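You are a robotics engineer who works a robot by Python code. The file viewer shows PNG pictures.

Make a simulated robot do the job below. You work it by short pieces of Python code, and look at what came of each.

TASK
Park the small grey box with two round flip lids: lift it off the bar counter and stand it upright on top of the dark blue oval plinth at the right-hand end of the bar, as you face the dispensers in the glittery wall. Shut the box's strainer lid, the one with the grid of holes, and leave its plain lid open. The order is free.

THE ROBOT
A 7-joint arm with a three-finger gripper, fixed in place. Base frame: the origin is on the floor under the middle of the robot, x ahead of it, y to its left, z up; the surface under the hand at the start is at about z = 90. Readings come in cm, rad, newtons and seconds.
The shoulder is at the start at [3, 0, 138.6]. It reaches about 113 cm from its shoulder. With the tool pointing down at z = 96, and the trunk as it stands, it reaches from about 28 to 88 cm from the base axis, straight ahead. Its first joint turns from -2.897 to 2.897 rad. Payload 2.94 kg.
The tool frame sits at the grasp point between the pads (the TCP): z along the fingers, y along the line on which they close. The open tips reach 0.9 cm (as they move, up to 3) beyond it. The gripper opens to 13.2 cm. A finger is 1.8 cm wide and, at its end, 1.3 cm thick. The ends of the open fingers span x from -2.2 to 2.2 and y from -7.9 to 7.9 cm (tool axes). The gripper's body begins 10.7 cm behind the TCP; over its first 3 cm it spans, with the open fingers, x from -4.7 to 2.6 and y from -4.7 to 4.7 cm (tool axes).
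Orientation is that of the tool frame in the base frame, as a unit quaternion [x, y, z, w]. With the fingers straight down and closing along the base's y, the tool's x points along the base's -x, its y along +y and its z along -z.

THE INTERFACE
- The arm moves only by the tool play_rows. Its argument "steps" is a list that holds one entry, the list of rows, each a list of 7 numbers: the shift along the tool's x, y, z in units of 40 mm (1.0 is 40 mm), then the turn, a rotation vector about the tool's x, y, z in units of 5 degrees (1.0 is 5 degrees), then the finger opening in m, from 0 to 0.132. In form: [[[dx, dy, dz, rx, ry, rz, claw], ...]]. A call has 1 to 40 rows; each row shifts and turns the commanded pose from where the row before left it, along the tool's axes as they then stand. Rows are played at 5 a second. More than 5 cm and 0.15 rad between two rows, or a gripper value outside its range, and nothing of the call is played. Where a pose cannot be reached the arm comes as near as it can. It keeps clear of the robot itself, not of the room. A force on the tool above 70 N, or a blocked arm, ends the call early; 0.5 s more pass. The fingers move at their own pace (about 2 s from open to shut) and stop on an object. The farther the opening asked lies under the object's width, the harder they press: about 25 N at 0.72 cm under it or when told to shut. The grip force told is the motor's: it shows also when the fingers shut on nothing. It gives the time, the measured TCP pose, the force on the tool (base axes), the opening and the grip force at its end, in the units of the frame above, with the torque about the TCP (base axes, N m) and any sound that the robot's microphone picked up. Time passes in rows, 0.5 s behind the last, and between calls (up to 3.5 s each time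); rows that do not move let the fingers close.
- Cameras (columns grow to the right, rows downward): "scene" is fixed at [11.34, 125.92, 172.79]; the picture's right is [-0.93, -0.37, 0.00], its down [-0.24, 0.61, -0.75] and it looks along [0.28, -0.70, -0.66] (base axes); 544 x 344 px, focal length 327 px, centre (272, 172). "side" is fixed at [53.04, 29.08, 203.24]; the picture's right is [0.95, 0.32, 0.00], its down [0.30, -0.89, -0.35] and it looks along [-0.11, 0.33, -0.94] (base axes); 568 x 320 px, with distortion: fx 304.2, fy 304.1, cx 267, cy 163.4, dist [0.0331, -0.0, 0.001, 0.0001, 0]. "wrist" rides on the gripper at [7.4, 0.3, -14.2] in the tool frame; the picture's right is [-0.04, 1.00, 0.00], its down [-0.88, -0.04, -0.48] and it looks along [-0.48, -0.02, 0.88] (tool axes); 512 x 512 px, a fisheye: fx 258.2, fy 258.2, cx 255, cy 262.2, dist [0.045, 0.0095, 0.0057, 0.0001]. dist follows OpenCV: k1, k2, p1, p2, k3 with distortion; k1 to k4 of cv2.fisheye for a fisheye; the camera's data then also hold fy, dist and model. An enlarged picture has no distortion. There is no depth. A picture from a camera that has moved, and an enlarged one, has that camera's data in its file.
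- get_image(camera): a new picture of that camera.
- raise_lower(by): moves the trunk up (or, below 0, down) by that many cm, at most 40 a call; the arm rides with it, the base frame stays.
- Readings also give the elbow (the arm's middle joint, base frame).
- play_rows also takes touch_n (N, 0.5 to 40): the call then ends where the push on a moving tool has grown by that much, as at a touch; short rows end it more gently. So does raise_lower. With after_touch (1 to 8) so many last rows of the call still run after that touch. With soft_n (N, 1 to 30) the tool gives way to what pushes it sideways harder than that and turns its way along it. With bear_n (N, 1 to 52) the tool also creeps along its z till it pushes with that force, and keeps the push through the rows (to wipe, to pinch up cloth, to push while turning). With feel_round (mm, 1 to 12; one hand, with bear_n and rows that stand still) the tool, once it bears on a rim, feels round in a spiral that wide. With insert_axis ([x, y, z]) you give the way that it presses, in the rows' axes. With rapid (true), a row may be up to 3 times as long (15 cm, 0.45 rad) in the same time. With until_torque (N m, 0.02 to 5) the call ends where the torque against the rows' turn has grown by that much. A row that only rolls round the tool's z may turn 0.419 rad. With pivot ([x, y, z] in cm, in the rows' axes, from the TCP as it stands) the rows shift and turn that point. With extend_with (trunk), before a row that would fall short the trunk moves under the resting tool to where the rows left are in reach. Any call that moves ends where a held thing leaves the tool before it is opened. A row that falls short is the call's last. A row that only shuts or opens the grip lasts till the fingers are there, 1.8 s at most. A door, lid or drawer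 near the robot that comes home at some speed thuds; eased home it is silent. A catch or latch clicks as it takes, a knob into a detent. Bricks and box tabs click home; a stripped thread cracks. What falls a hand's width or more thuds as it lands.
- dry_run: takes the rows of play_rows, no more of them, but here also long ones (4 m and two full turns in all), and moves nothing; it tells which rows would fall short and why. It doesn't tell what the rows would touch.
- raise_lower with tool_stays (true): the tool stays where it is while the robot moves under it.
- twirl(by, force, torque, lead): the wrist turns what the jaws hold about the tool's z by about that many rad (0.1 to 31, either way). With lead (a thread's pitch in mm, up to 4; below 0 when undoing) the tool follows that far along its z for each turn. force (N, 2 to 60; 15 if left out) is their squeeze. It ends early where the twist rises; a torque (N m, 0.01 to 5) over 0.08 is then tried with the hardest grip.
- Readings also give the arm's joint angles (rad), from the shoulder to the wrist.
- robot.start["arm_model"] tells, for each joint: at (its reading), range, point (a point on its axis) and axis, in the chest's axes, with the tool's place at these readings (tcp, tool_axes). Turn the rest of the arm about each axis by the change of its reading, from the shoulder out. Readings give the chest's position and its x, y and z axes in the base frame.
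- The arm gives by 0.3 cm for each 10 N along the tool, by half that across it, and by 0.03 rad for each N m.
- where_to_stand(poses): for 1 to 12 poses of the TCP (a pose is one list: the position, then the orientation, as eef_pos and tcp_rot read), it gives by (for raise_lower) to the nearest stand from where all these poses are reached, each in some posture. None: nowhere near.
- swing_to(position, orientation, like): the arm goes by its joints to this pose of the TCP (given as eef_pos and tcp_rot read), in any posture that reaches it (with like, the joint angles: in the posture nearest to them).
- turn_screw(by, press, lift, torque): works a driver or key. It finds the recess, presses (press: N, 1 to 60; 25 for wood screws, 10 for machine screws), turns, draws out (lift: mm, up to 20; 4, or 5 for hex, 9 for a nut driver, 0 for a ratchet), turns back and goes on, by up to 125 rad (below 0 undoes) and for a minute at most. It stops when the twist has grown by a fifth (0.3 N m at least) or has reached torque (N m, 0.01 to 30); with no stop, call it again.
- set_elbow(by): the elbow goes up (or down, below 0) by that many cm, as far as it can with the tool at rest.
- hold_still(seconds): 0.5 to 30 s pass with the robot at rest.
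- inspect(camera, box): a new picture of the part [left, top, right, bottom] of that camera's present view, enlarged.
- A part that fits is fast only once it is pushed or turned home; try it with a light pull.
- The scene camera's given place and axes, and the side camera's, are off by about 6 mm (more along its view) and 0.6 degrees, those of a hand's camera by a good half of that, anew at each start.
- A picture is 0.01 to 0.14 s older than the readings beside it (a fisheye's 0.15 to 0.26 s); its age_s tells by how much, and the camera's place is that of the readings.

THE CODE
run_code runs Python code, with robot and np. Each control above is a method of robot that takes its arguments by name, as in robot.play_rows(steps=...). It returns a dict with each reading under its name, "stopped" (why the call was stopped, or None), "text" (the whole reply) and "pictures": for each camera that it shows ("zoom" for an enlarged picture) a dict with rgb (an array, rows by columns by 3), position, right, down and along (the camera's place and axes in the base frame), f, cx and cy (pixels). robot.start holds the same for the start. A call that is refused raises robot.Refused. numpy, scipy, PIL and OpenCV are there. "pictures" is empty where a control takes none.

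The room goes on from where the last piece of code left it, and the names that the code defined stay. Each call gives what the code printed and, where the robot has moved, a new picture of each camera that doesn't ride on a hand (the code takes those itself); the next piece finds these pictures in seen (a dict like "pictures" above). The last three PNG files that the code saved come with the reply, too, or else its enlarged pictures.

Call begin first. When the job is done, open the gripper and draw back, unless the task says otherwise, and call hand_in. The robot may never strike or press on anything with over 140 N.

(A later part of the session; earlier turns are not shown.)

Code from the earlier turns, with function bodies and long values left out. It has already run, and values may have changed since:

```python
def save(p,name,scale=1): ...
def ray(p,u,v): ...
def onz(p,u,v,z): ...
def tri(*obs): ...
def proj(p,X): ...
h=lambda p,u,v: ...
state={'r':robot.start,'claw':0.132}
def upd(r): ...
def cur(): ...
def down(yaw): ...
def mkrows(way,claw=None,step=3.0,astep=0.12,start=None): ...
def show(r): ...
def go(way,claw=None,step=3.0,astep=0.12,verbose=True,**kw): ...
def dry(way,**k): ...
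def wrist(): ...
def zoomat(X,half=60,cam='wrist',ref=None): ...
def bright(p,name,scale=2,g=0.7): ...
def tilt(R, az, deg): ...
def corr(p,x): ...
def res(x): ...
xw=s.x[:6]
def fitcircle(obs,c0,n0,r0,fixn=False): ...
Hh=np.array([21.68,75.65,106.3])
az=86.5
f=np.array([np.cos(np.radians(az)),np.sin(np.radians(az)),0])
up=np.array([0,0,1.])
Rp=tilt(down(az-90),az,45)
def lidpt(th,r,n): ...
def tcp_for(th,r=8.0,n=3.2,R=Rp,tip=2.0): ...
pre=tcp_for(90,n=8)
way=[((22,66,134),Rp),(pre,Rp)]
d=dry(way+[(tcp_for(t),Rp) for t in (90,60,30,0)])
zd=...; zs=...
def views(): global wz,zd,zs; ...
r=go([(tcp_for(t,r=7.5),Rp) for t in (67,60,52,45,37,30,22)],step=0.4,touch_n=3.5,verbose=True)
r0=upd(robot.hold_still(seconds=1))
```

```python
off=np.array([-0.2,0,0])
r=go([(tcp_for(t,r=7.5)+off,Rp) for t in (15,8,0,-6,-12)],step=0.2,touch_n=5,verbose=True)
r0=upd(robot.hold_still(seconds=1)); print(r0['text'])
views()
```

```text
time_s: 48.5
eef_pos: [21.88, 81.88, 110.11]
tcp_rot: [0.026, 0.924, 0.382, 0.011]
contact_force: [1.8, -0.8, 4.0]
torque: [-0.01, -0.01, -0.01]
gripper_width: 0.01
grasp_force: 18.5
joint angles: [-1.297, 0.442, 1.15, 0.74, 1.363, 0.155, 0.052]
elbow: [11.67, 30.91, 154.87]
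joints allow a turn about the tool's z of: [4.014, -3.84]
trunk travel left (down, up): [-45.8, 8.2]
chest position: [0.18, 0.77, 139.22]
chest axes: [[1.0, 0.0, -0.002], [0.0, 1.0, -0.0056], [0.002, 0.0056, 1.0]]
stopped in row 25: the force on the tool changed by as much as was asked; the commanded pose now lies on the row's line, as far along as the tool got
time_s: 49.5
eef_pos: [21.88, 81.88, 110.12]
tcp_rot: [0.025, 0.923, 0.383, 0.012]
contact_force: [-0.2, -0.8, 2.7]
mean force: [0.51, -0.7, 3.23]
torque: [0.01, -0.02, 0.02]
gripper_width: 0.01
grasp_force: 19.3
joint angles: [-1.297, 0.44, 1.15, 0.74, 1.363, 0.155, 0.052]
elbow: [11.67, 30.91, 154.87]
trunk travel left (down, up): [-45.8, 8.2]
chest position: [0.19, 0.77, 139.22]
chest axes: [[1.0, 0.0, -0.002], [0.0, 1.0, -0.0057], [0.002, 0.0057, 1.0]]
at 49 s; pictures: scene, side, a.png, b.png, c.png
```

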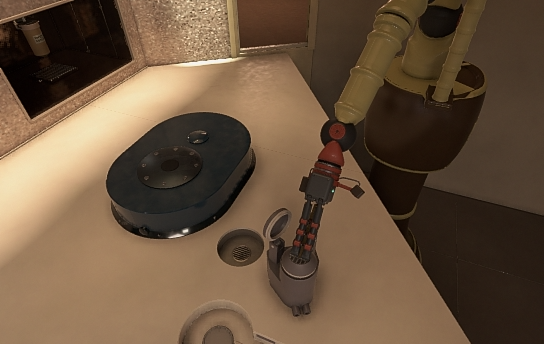

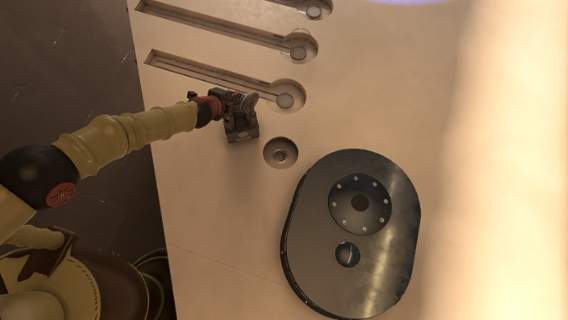

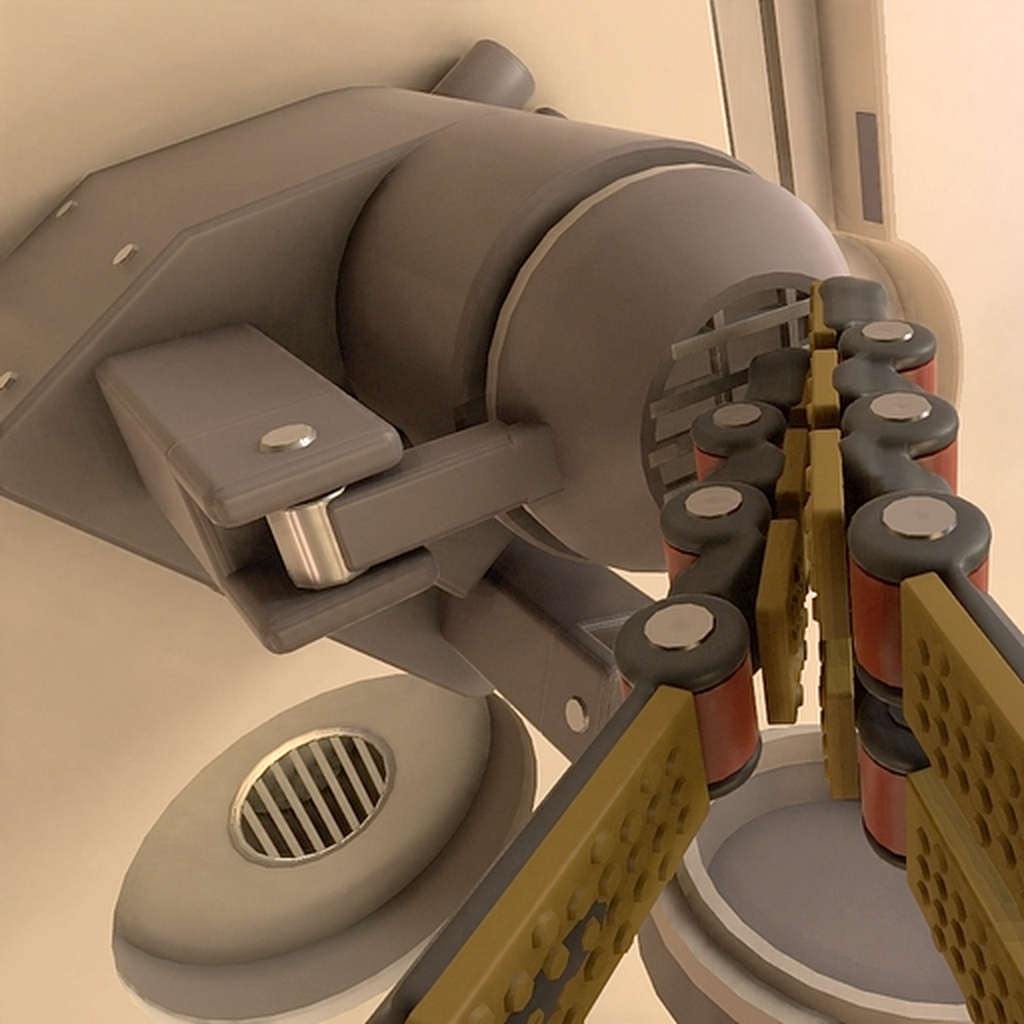

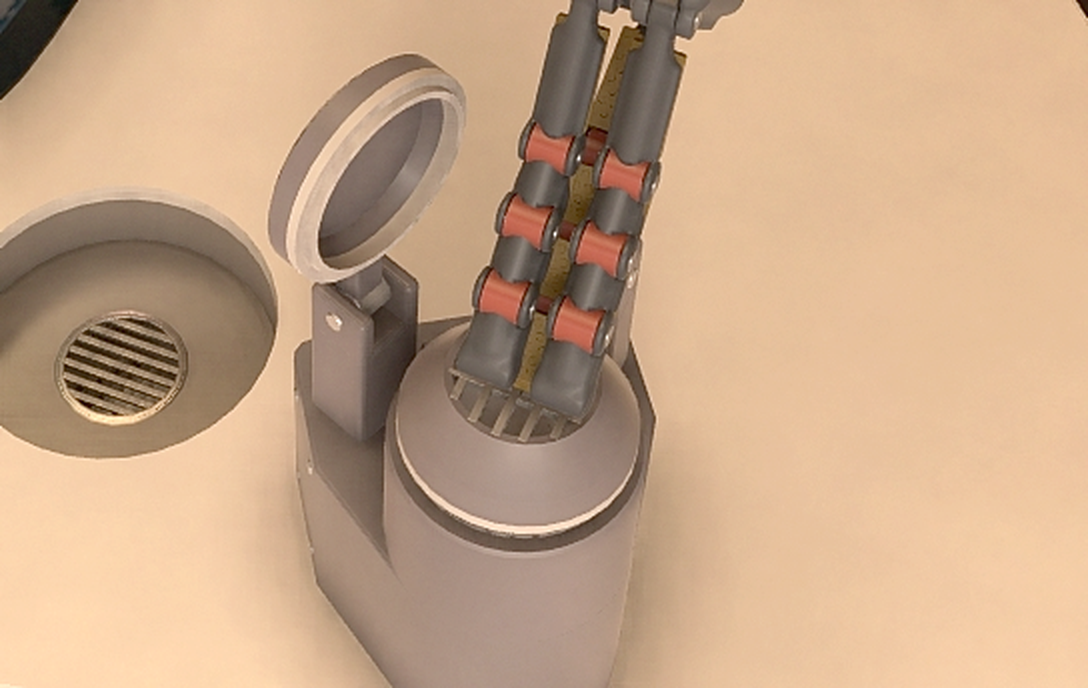

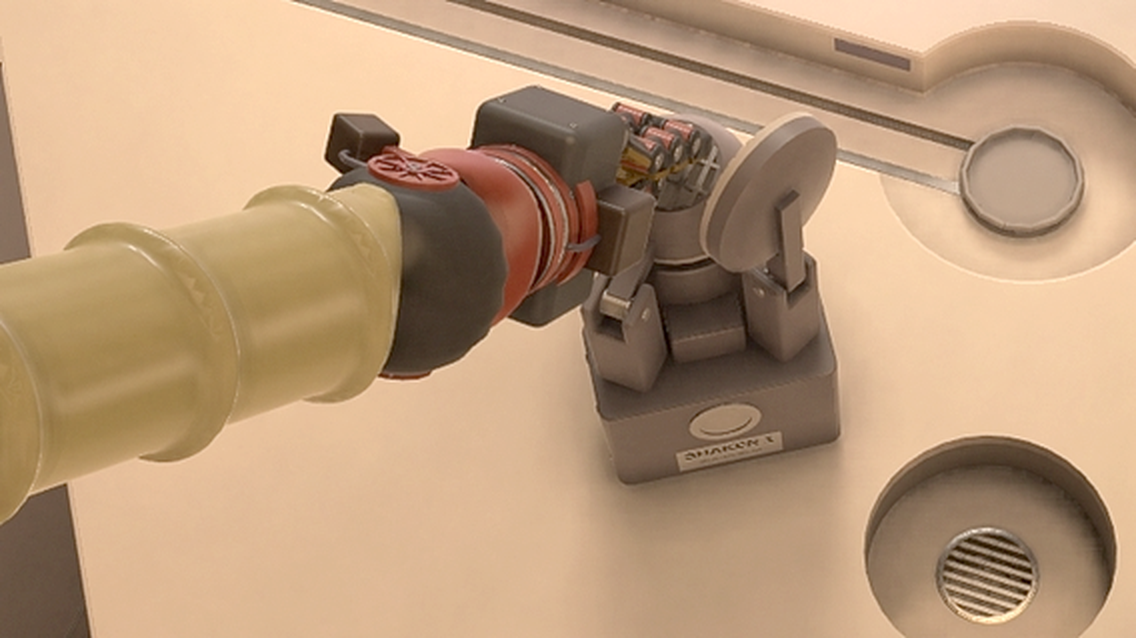

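```python
p,_=cur()
r=go([(p+[0,0,-0.8],None)],step=0.06,touch_n=9,verbose=True)
r0=upd(robot.hold_still(seconds=1)); show(r0); print(r0['mean force'])
p,_=cur()
r=go([(p+[0,-0.2,2],None),(p+[-1.0,-3,7],None)],step=0.7,verbose=True)
wz=zoomat((22,81,106),60); bright(wz,'a.png')
zs=zoomat((22,82,104),25,'scene'); bright(zs,'b.png')
```

```text
time_s: 52.6
eef_pos: [21.8, 81.97, 109.62]
tcp_rot: [0.026, 0.923, 0.384, 0.011]
contact_force: [0.0, -0.2, 7.3]
torque: [0.03, 0.02, 0.02]
gripper_width: 0.01
grasp_force: 18.3
joint angles: [-1.297, 0.45, 1.168, 0.71, 1.372, 0.157, 0.045]
elbow: [11.44, 30.68, 154.4]
joints allow a turn about the tool's z of: [4.014, -3.84]
trunk travel left (down, up): [-45.8, 8.2]
chest position: [0.25, 0.63, 139.34]
chest axes: [[1.0, 0.0001, -0.0016], [-0.0001, 1.0, -0.0052], [0.0016, 0.0052, 1.0]]
{'stopped': None, 'eef_pos': [21.8, 81.97, 109.62], 'tcp_rot': [0.026, 0.923, 0.384, 0.011], 'contact_force': [-1.4, -0.4, 7.1], 'torque': [0.09, 0.08, -0.01], 'gripper_width': 0.01, 'grasp_force': 18.8, 'joint angles': [-1.295, 0.45, 1.168, 0.71, 1.372, 0.159, 0.045], 'elbow': [11.67, 30.62, 154.43]}
[-1.0, -0.22, 6.55]
time_s: 56.4
eef_pos: [20.72, 78.79, 116.19]
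tcp_rot: [0.025, 0.924, 0.382, 0.012]
contact_force: [-0.6, -0.1, 0.6]
torque: [0.02, -0.01, -0.02]
gripper_width: 0.01
grasp_force: 18.7
joint angles: [-1.3, 0.26, 1.131, 0.935, 1.323, 0.155, 0.096]
elbow: [10.78, 27.37, 160.88]
joints allow a turn about the tool's z of: [4.014, -4.014]
trunk travel left (down, up): [-45.8, 8.2]
chest position: [0.24, 0.75, 139.26]
chest axes: [[1.0, 0.0, -0.0018], [0.0, 1.0, -0.0057], [0.0018, 0.0057, 1.0]]
at 56 s; pictures: scene, side, a.png, b.png
```

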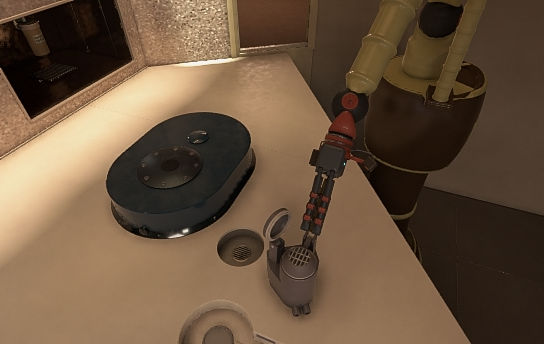

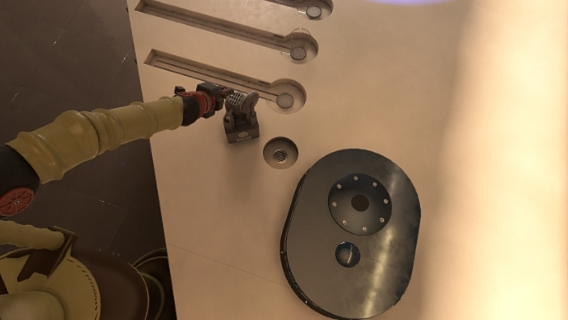

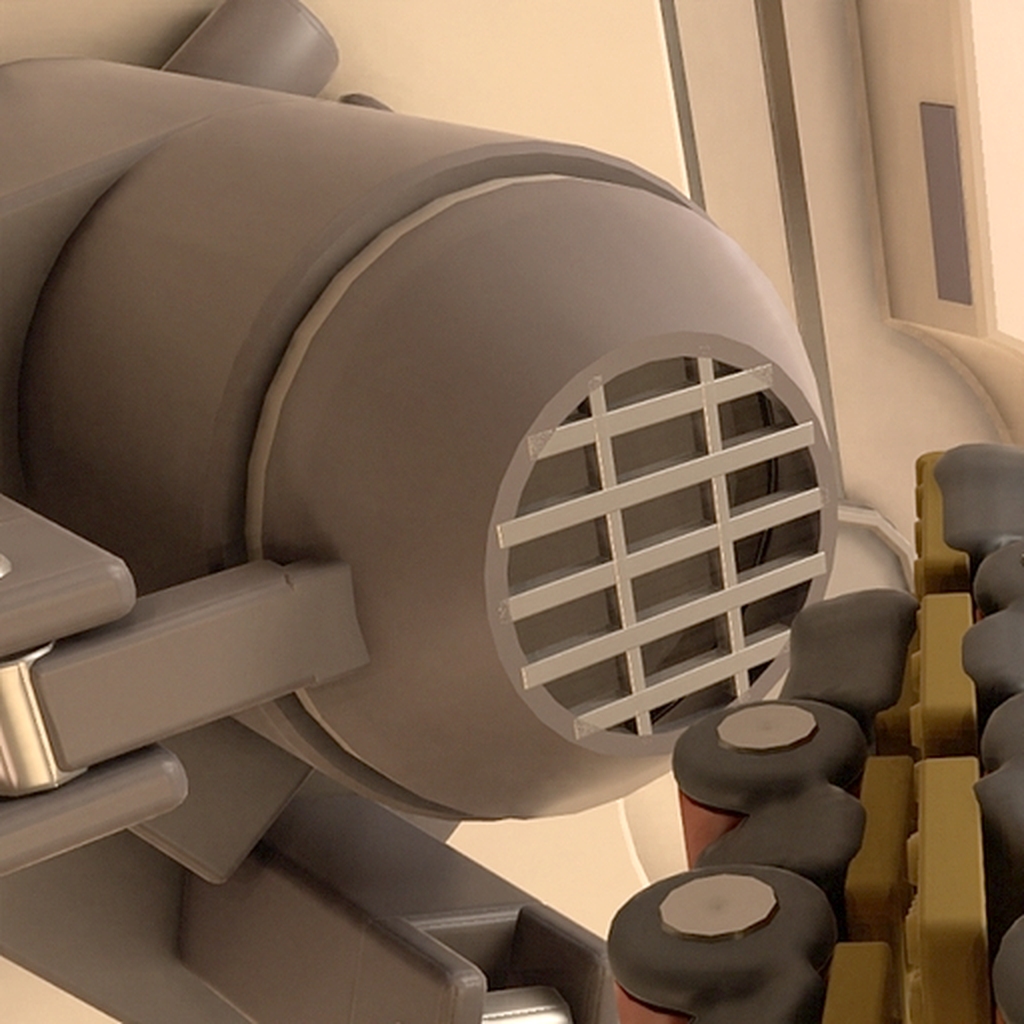

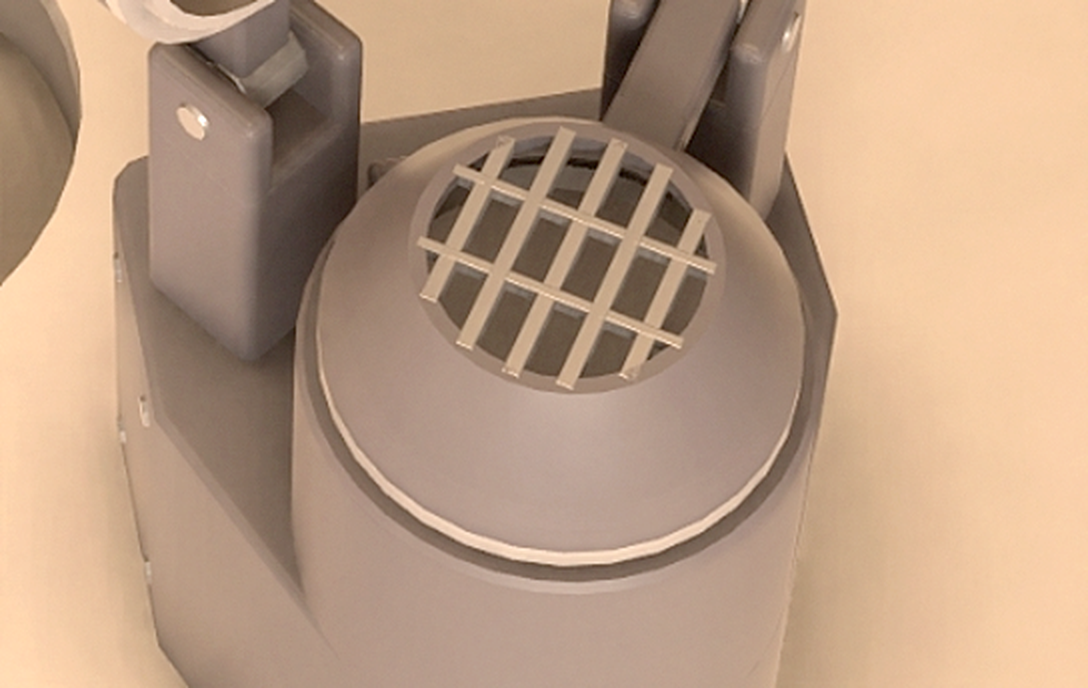

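```python
Rg=tilt(down(-43),60,2)
way=[((19.5,76,126),None),((21,78,129),tilt(down(-20),80,20)),((22.1,82.0,125),tilt(down(-43),60,6))]
d=dry(way)
if 'every row' in d['text']:
    r=go(way,step=2,astep=0.08,verbose=True)
    wz=zoomat((22.5,81,106),90); bright(wz,'a.png')
    zs=zoomat((22,82,118),70,'scene'); bright(zs,'b.png')
```

```text
every row is in reach
time_s: 60.6
eef_pos: [22.26, 81.93, 125.0]
tcp_rot: [0.369, 0.928, 0.054, 0.006]
contact_force: [-0.2, -0.3, 0.1]
torque: [0.0, 0.03, 0.01]
gripper_width: 0.01
grasp_force: 19.0
joint angles: [-1.351, 0.956, 0.063, 0.852, -0.033, 1.157, 2.121]
elbow: [11.74, 38.48, 160.84]
joints allow a turn about the tool's z of: [0.873, -5.061]
trunk travel left (down, up): [-45.0, 9.0]
chest position: [0.35, 1.03, 139.47]
chest axes: [[1.0, 0.0, -0.0021], [0.0, 1.0, -0.008], [0.0021, 0.008, 1.0]]
at 61 s; pictures: scene, side, a.png, b.png
```

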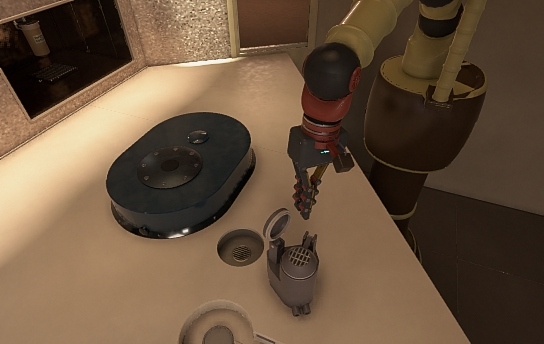

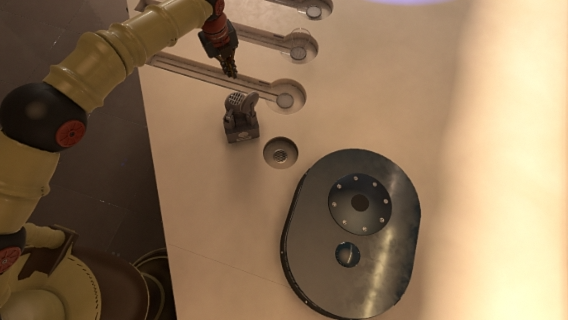

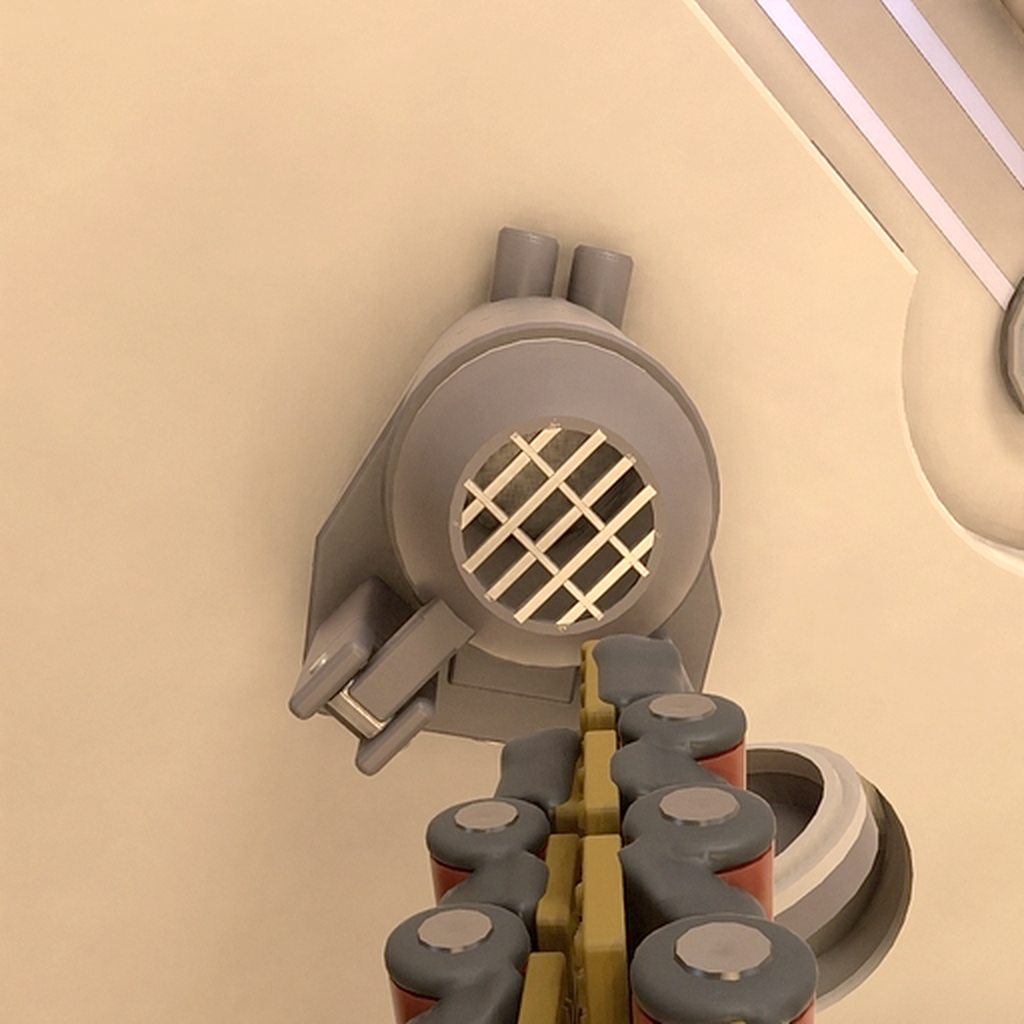

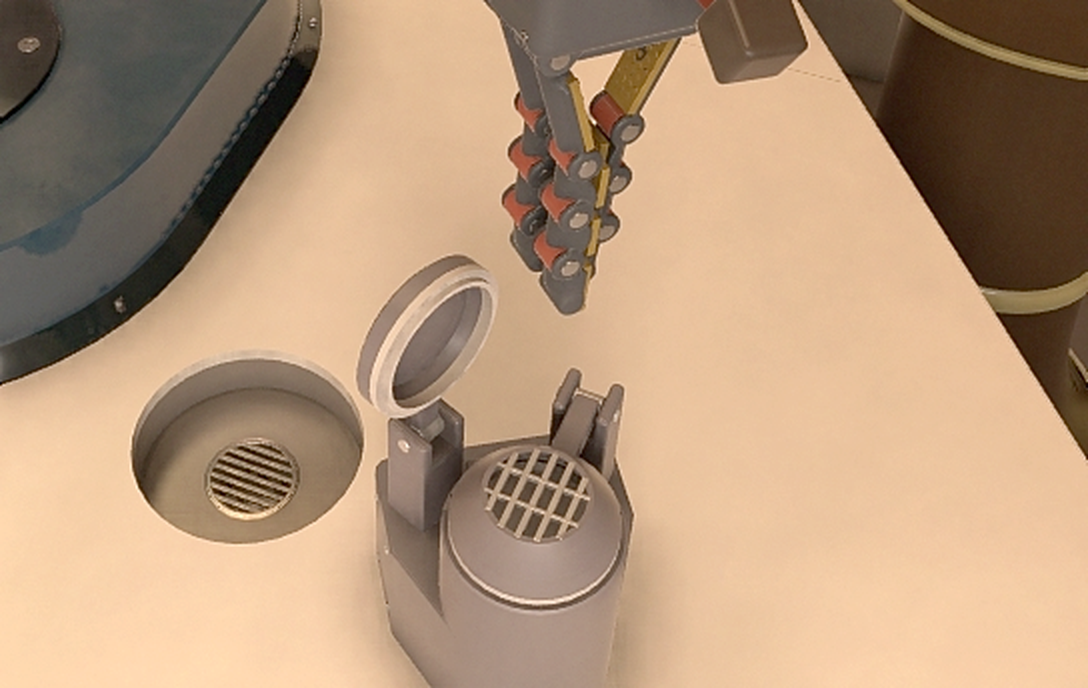

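```python
Aw=corr(wz,xw)
print('grid centre',onz(*h(Aw,556,526),108.3), onz(*h(wz,556,526),108.3))
Rq=tilt(down(-43),60,3)
r=go([((22.1,82.4,113),Rq)],step=1.0,touch_n=4,verbose=False); show(r)
r=go([((22.1,82.55,110),Rq)],step=0.15,touch_n=2.5,verbose=False); show(r)
for i in range(8):
    r=upd(robot.play_rows(steps=[[[0,0,0.1/4,0,0,0,0]]+[[0,0,0,0,0,0,0]]*4]))
    print(r['eef_pos'],r.get('mean force'),[l for l in r['text'].split('\n') if 'sound' in l or 'click' in l])
    if r['mean force'][2]>13: break
zs=zoomat((22,82,104),25,'scene'); bright(zs,'b.png')
```

```text
grid centre [ 22.17091092  82.71229989 108.3       ] [ 21.81561739  82.37150452 108.3       ]
{'stopped': None, 'eef_pos': [21.96, 82.54, 112.91], 'tcp_rot': [0.366, 0.93, 0.024, 0.004], 'contact_force': [-0.6, -0.8, -0.4], 'torque': [0.03, -0.01, -0.01], 'gripper_width': 0.01, 'grasp_force': 18.7, 'joint angles': [-1.349, 1.133, 0.087, 0.756, -0.017, 1.112, 2.107], 'elbow': [12.52, 41.76, 152.89]}
{'stopped': None, 'eef_pos': [22.31, 82.52, 110.2], 'tcp_rot': [0.366, 0.93, 0.024, 0.004], 'contact_force': [-0.6, -0.1, -0.5], 'torque': [0.01, -0.01, -0.04], 'gripper_width': 0.01, 'grasp_force': 19.1, 'joint angles': [-1.346, 1.169, 0.096, 0.738, -0.017, 1.084, 2.103], 'elbow': [12.83, 42.06, 151.32]}
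[22.31, 82.66, 109.95] [-0.06, -0.25, -0.1] []
[22.36, 82.65, 109.85] [-0.41, -0.26, 0.72] []
[22.36, 82.68, 109.84] [-0.06, -1.28, 2.57] []
[22.36, 82.69, 109.83] [-0.13, -2.07, 5.17] []
[22.36, 82.7, 109.82] [0.09, -3.17, 7.1] []
[22.36, 82.7, 109.82] [0.03, -3.68, 9.19] []
[22.33, 82.41, 109.87] [-0.4, -4.28, 10.25] []
[22.33, 82.41, 109.86] [1.03, -3.97, 11.91] []
at 79 s; pictures: scene, side, b.png
```

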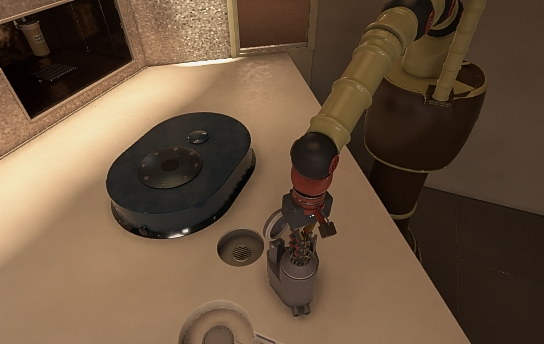

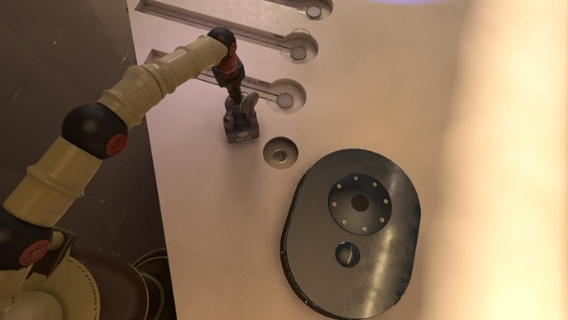

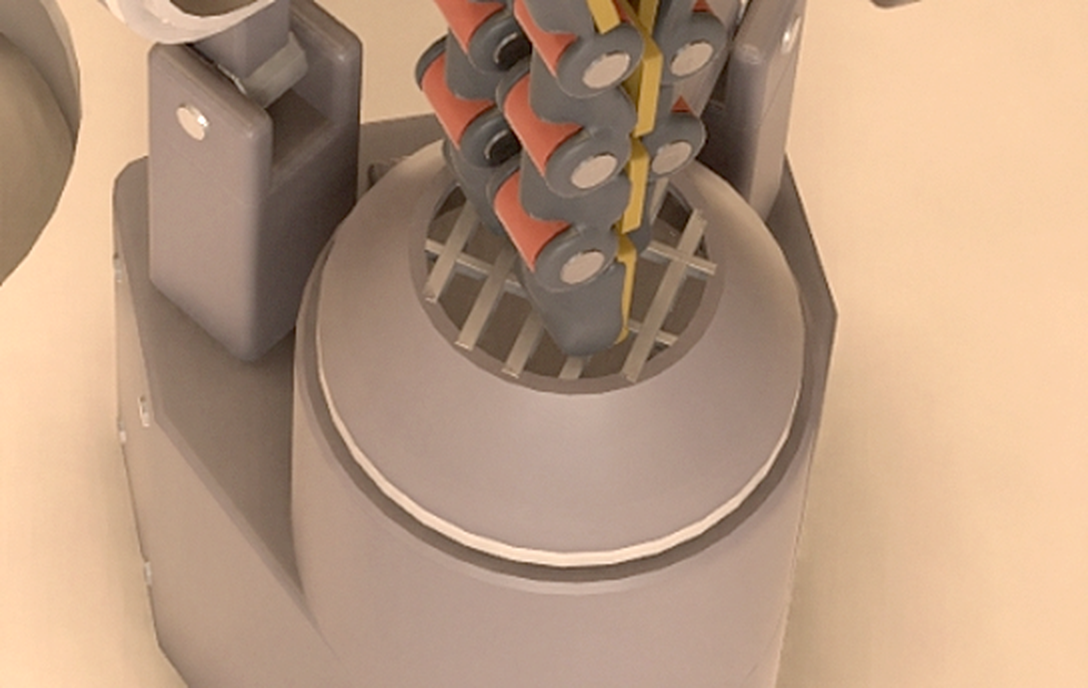

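```python
r=upd(robot.play_rows(steps=[[[0,0,-0.25,0,0,0,0]]*3]))
Rg=tilt(down(-43),25,2.0)
M=np.array([22.15,82.65,0])
r=go([(M+[0,0,121],Rg)],step=1.2,verbose=False); show(r)
state['claw']=0.122
r=upd(robot.play_rows(steps=[[[0,0,0,0,0,0,0.122]]*2]))
r=go([(M+[0,0,113],Rg)],step=1.0,touch_n=4,verbose=False); show(r)
wz=zoomat((22.5,81,106),125); bright(wz,'a.png')
zs=zoomat((23,81,110),55,'scene'); bright(zs,'b.png')
zd=zoomat((23,80,110),40,'side'); bright(zd,'c.png')
```

```text
{'stopped': None, 'eef_pos': [22.23, 82.51, 120.9], 'tcp_rot': [0.365, 0.931, 0.014, 0.012], 'contact_force': [-0.6, 0.6, -0.5], 'torque': [0.01, 0.0, 0.02], 'gripper_width': 0.01, 'grasp_force': 18.6, 'joint angles': [-1.353, 1.098, 0.028, 0.703, -0.03, 1.279, 2.108], 'elbow': [11.85, 40.98, 155.16]}
{'stopped': None, 'eef_pos': [22.16, 82.77, 113.0], 'tcp_rot': [0.366, 0.931, 0.011, 0.014], 'contact_force': [-0.9, 0.1, -0.5], 'torque': [-0.06, -0.01, 0.03], 'gripper_width': 12.14, 'grasp_force': 0.0, 'joint angles': [-1.353, 1.173, 0.066, 0.686, -0.031, 1.192, 2.114], 'elbow': [12.2, 42.18, 151.0]}
at 89 s; pictures: scene, side, a.png, b.png, c.png
```

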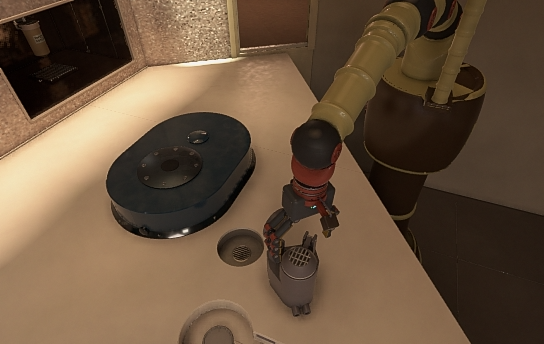

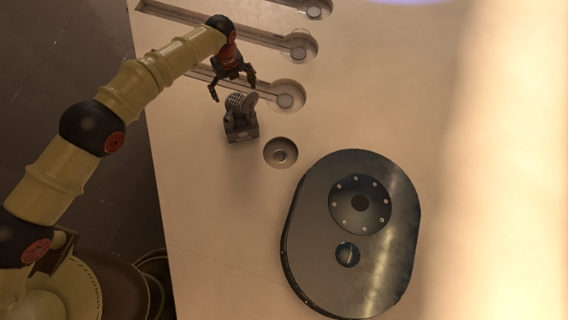

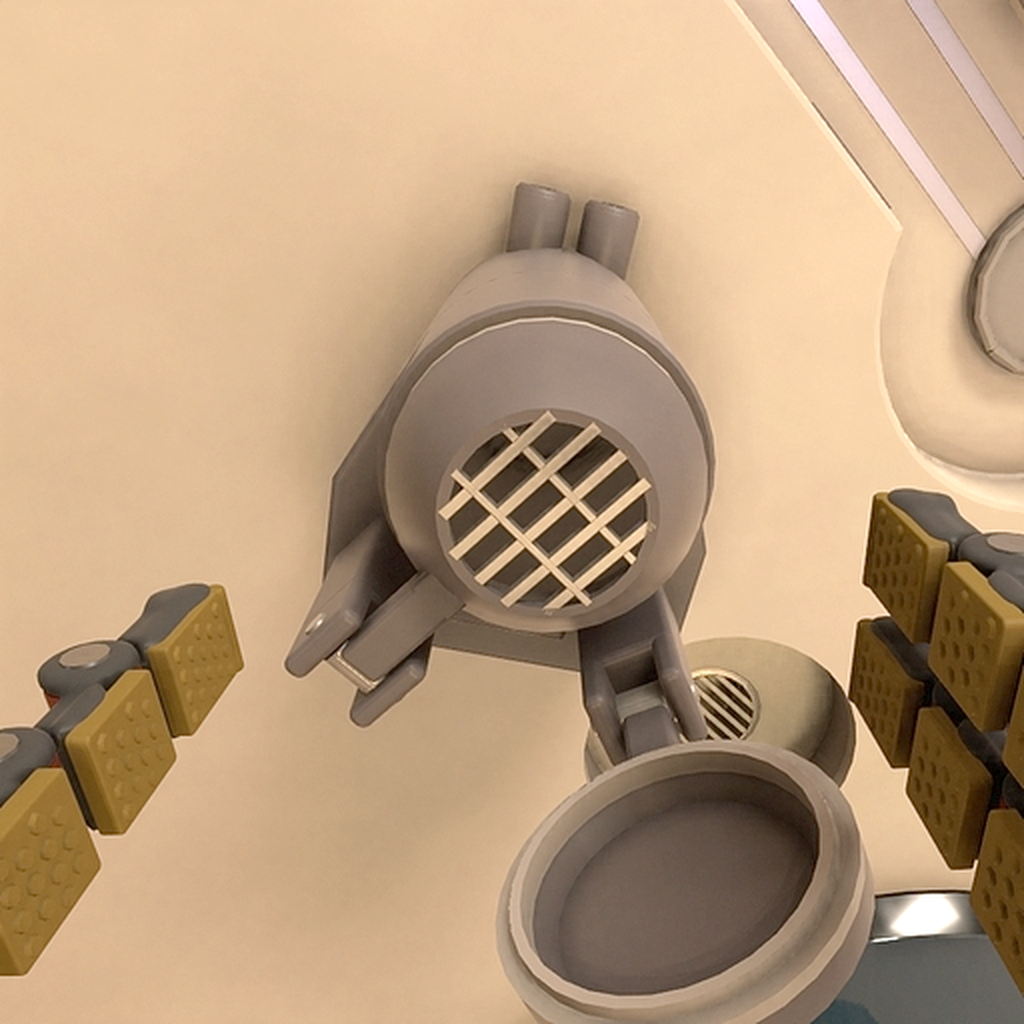

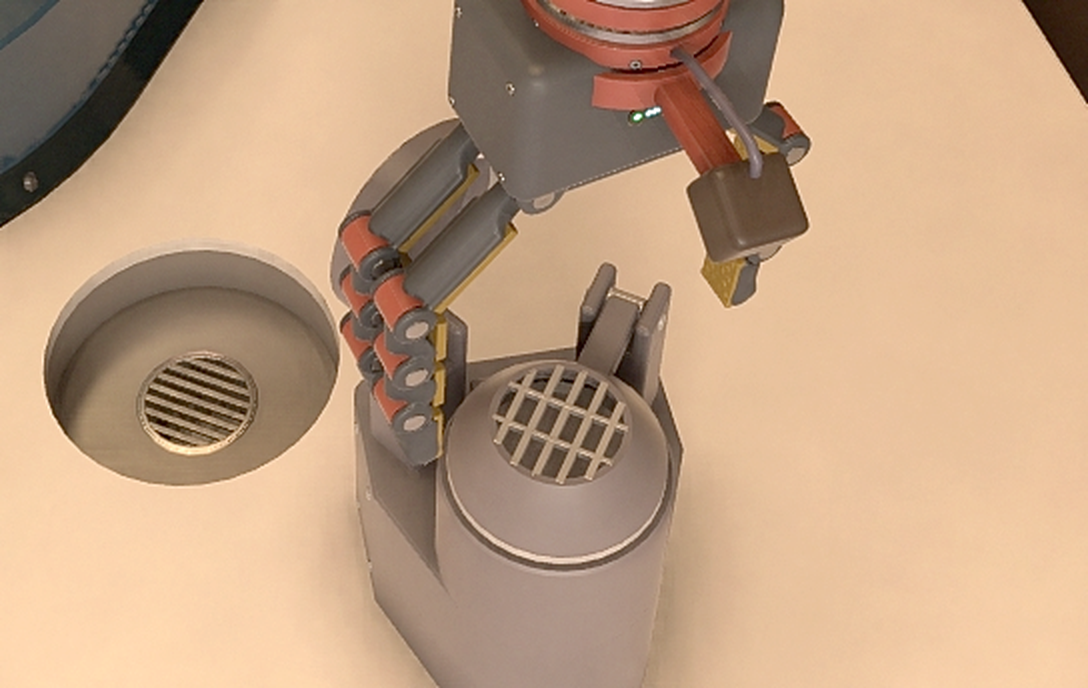

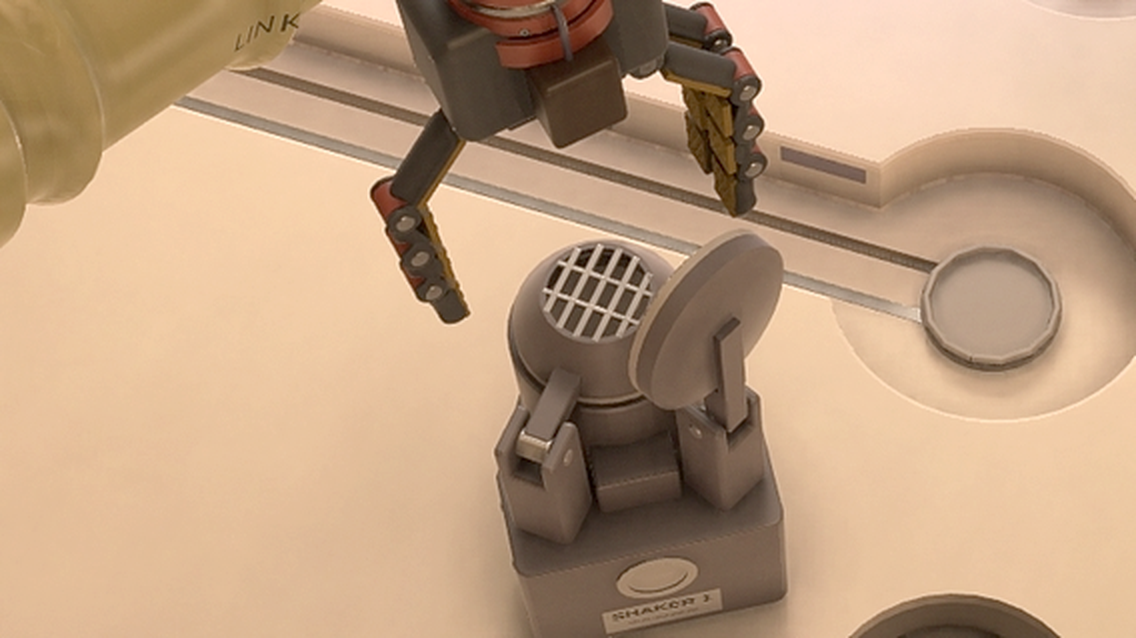

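```python
Aw2=corr(wz,xw)
print(onz(*h(Aw2,549,513),108.0),onz(*h(wz,549,513),108.0), tri(h(Aw2,549,513),h(Aw,556,526)))
# fingertip corners in tool frame
p,R=cur()
for cam in (wz,Aw2):
  for uv,y in [((874,494),6.07),((222,586),-6.07),((243,664),-6.07)]:
    o,d=ray(*h(cam,*uv)); o=R.inv().apply(o-p); d=R.inv().apply(d); print((o+d*(y-o[1])/d[1]).round(2))
r=go([(M+[0,0,107],Rg)],step=0.5,touch_n=3,verbose=False); show(r)
wz=zoomat((22.5,81,106),125); bright(wz,'a.png')
zs=zoomat((23,81,110),55,'scene'); bright(zs,'b.png')
zd=zoomat((23,80,110),40,'side'); bright(zd,'c.png')
```

```text
[ 22.03714558  82.70441836 108.        ] [ 21.68836022  82.50817286 108.        ] (array([ 22.27,  82.57, 107.38]), [0.07, 0.07])
[1.13 6.07 2.9 ]
[ 1.23 -6.07 -0.59]
[-0.33 -6.07 -0.56]
[1.61 6.07 1.16]
[ 0.98 -6.07 -0.36]
[-0.67 -6.07 -0.32]
{'stopped': None, 'eef_pos': [22.22, 82.66, 106.82], 'tcp_rot': [0.366, 0.93, 0.015, 0.013], 'contact_force': [0.3, 0.5, 0.3], 'torque': [0.02, 0.02, -0.01], 'gripper_width': 12.14, 'grasp_force': 0.0, 'joint angles': [-1.353, 1.23, 0.096, 0.674, -0.035, 1.11, 2.117], 'elbow': [12.61, 42.8, 147.5]}
at 92 s; pictures: scene, side, a.png, b.png, c.png
```

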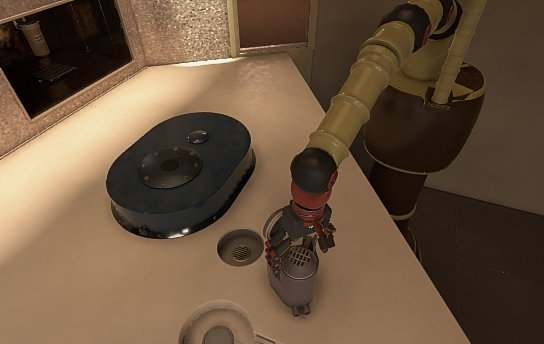

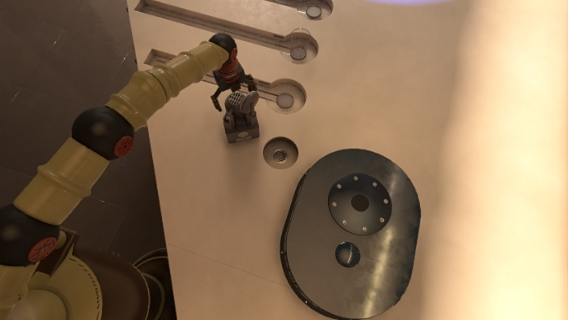

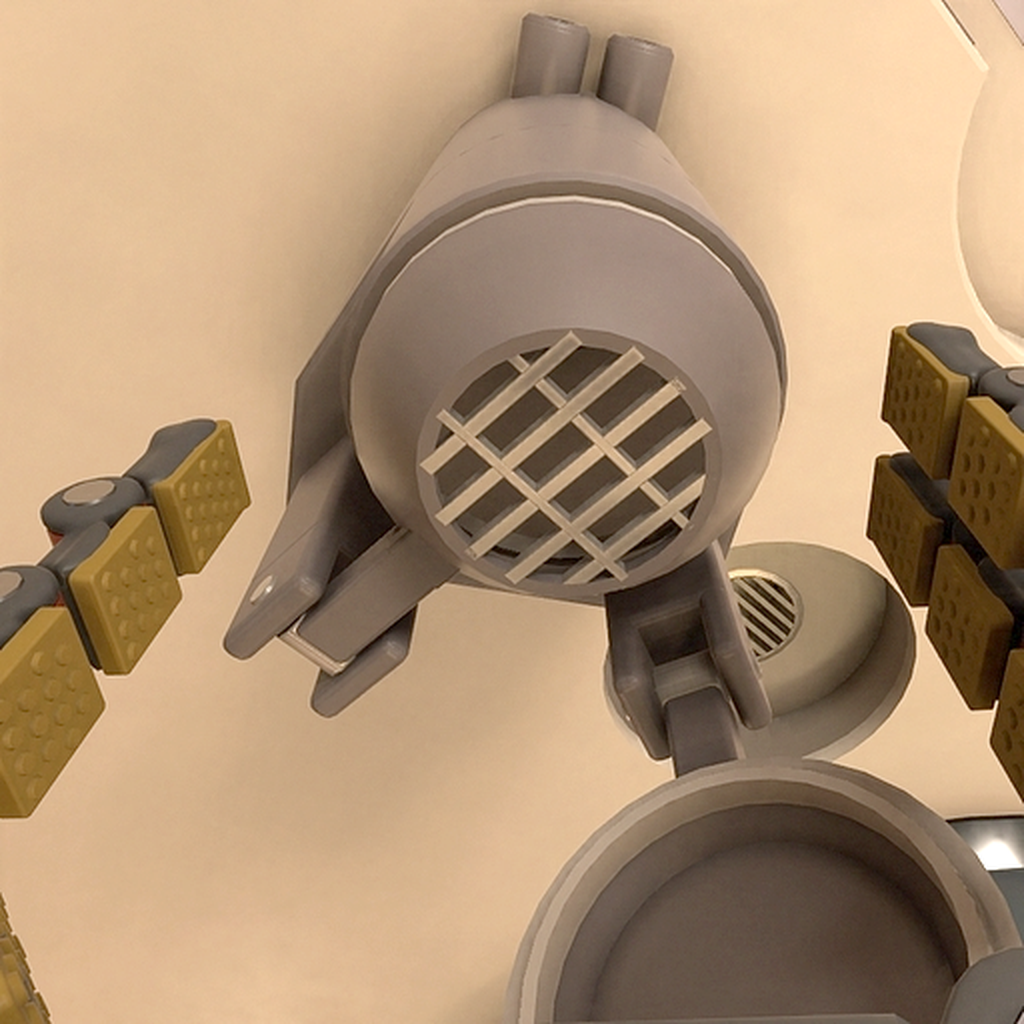

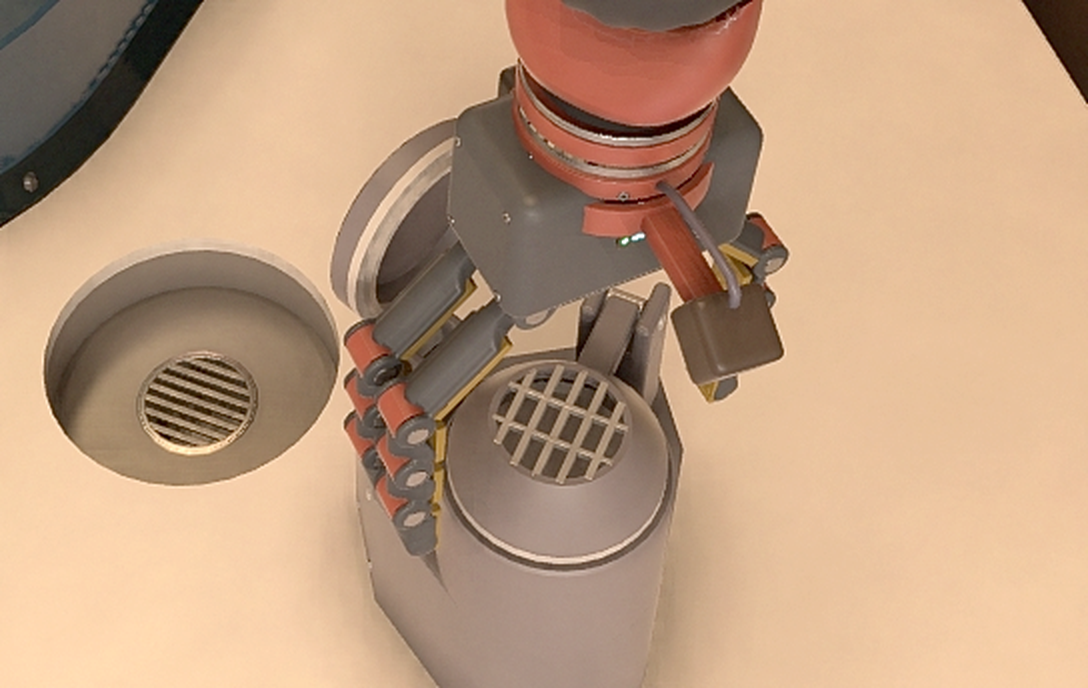

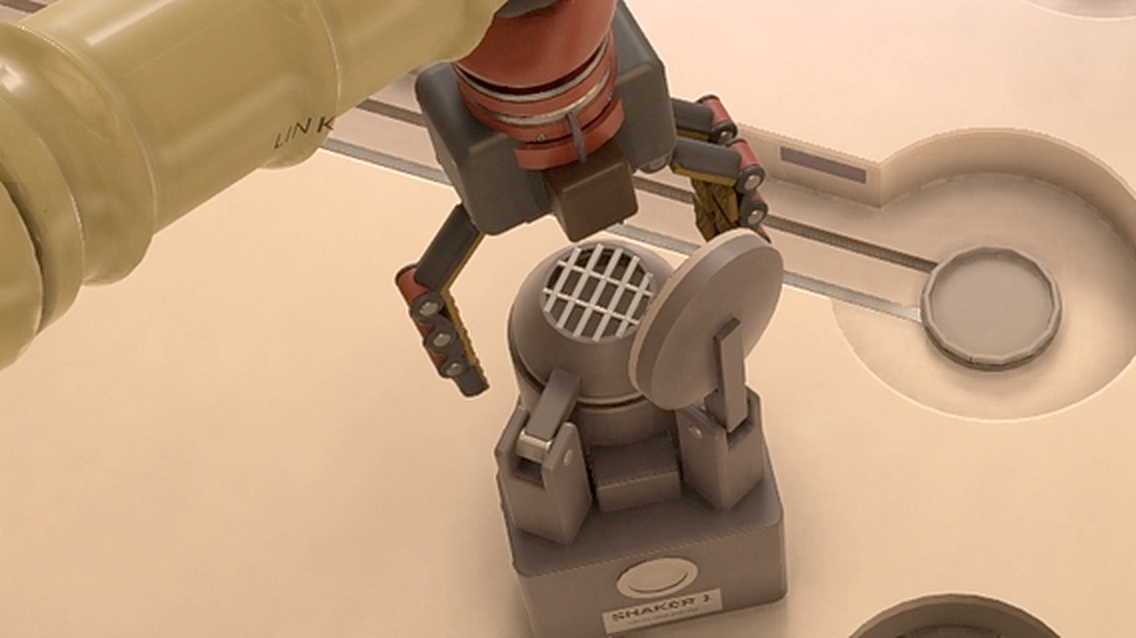

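```python
r=go([(M+[0,0,102.8],Rg)],step=0.3,touch_n=3,verbose=False); show(r)
if not r['stopped']:
    state['claw']=0.102
    r=upd(robot.play_rows(steps=[[[0,0,0,0,0,0,c] for c in (0.117,0.112,0.107,0.102,0.102,0.102)]])); show(r); print(r.get('mean force'))
wz=zoomat((22.5,81,104),140); bright(wz,'a.png')
zs=zoomat((23,81,106),45,'scene'); bright(zs,'b.png')
zd=zoomat((23,80,108),35,'side'); bright(zd,'c.png')
```

```text
{'stopped': None, 'eef_pos': [22.13, 82.64, 102.85], 'tcp_rot': [0.366, 0.931, 0.011, 0.01], 'contact_force': [0.2, -0.7, 0.7], 'torque': [0.0, -0.01, 0.0], 'gripper_width': 12.14, 'grasp_force': 0.1, 'joint angles': [-1.353, 1.304, 0.093, 0.625, -0.026, 1.094, 2.112], 'elbow': [12.43, 43.1, 144.67]}
{'stopped': None, 'eef_pos': [22.14, 82.77, 102.73], 'tcp_rot': [0.37, 0.929, 0.013, 0.008], 'contact_force': [-1.2, 1.1, 0.6], 'torque': [0.04, -0.04, 0.0], 'gripper_width': 10.18, 'grasp_force': 0.0, 'joint angles': [-1.351, 1.302, 0.094, 0.628, -0.024, 1.089, 2.119], 'elbow': [12.84, 43.31, 144.73]}
[0.18, -0.13, 0.09]
at 97 s; pictures: scene, side, a.png, b.png, c.png
```

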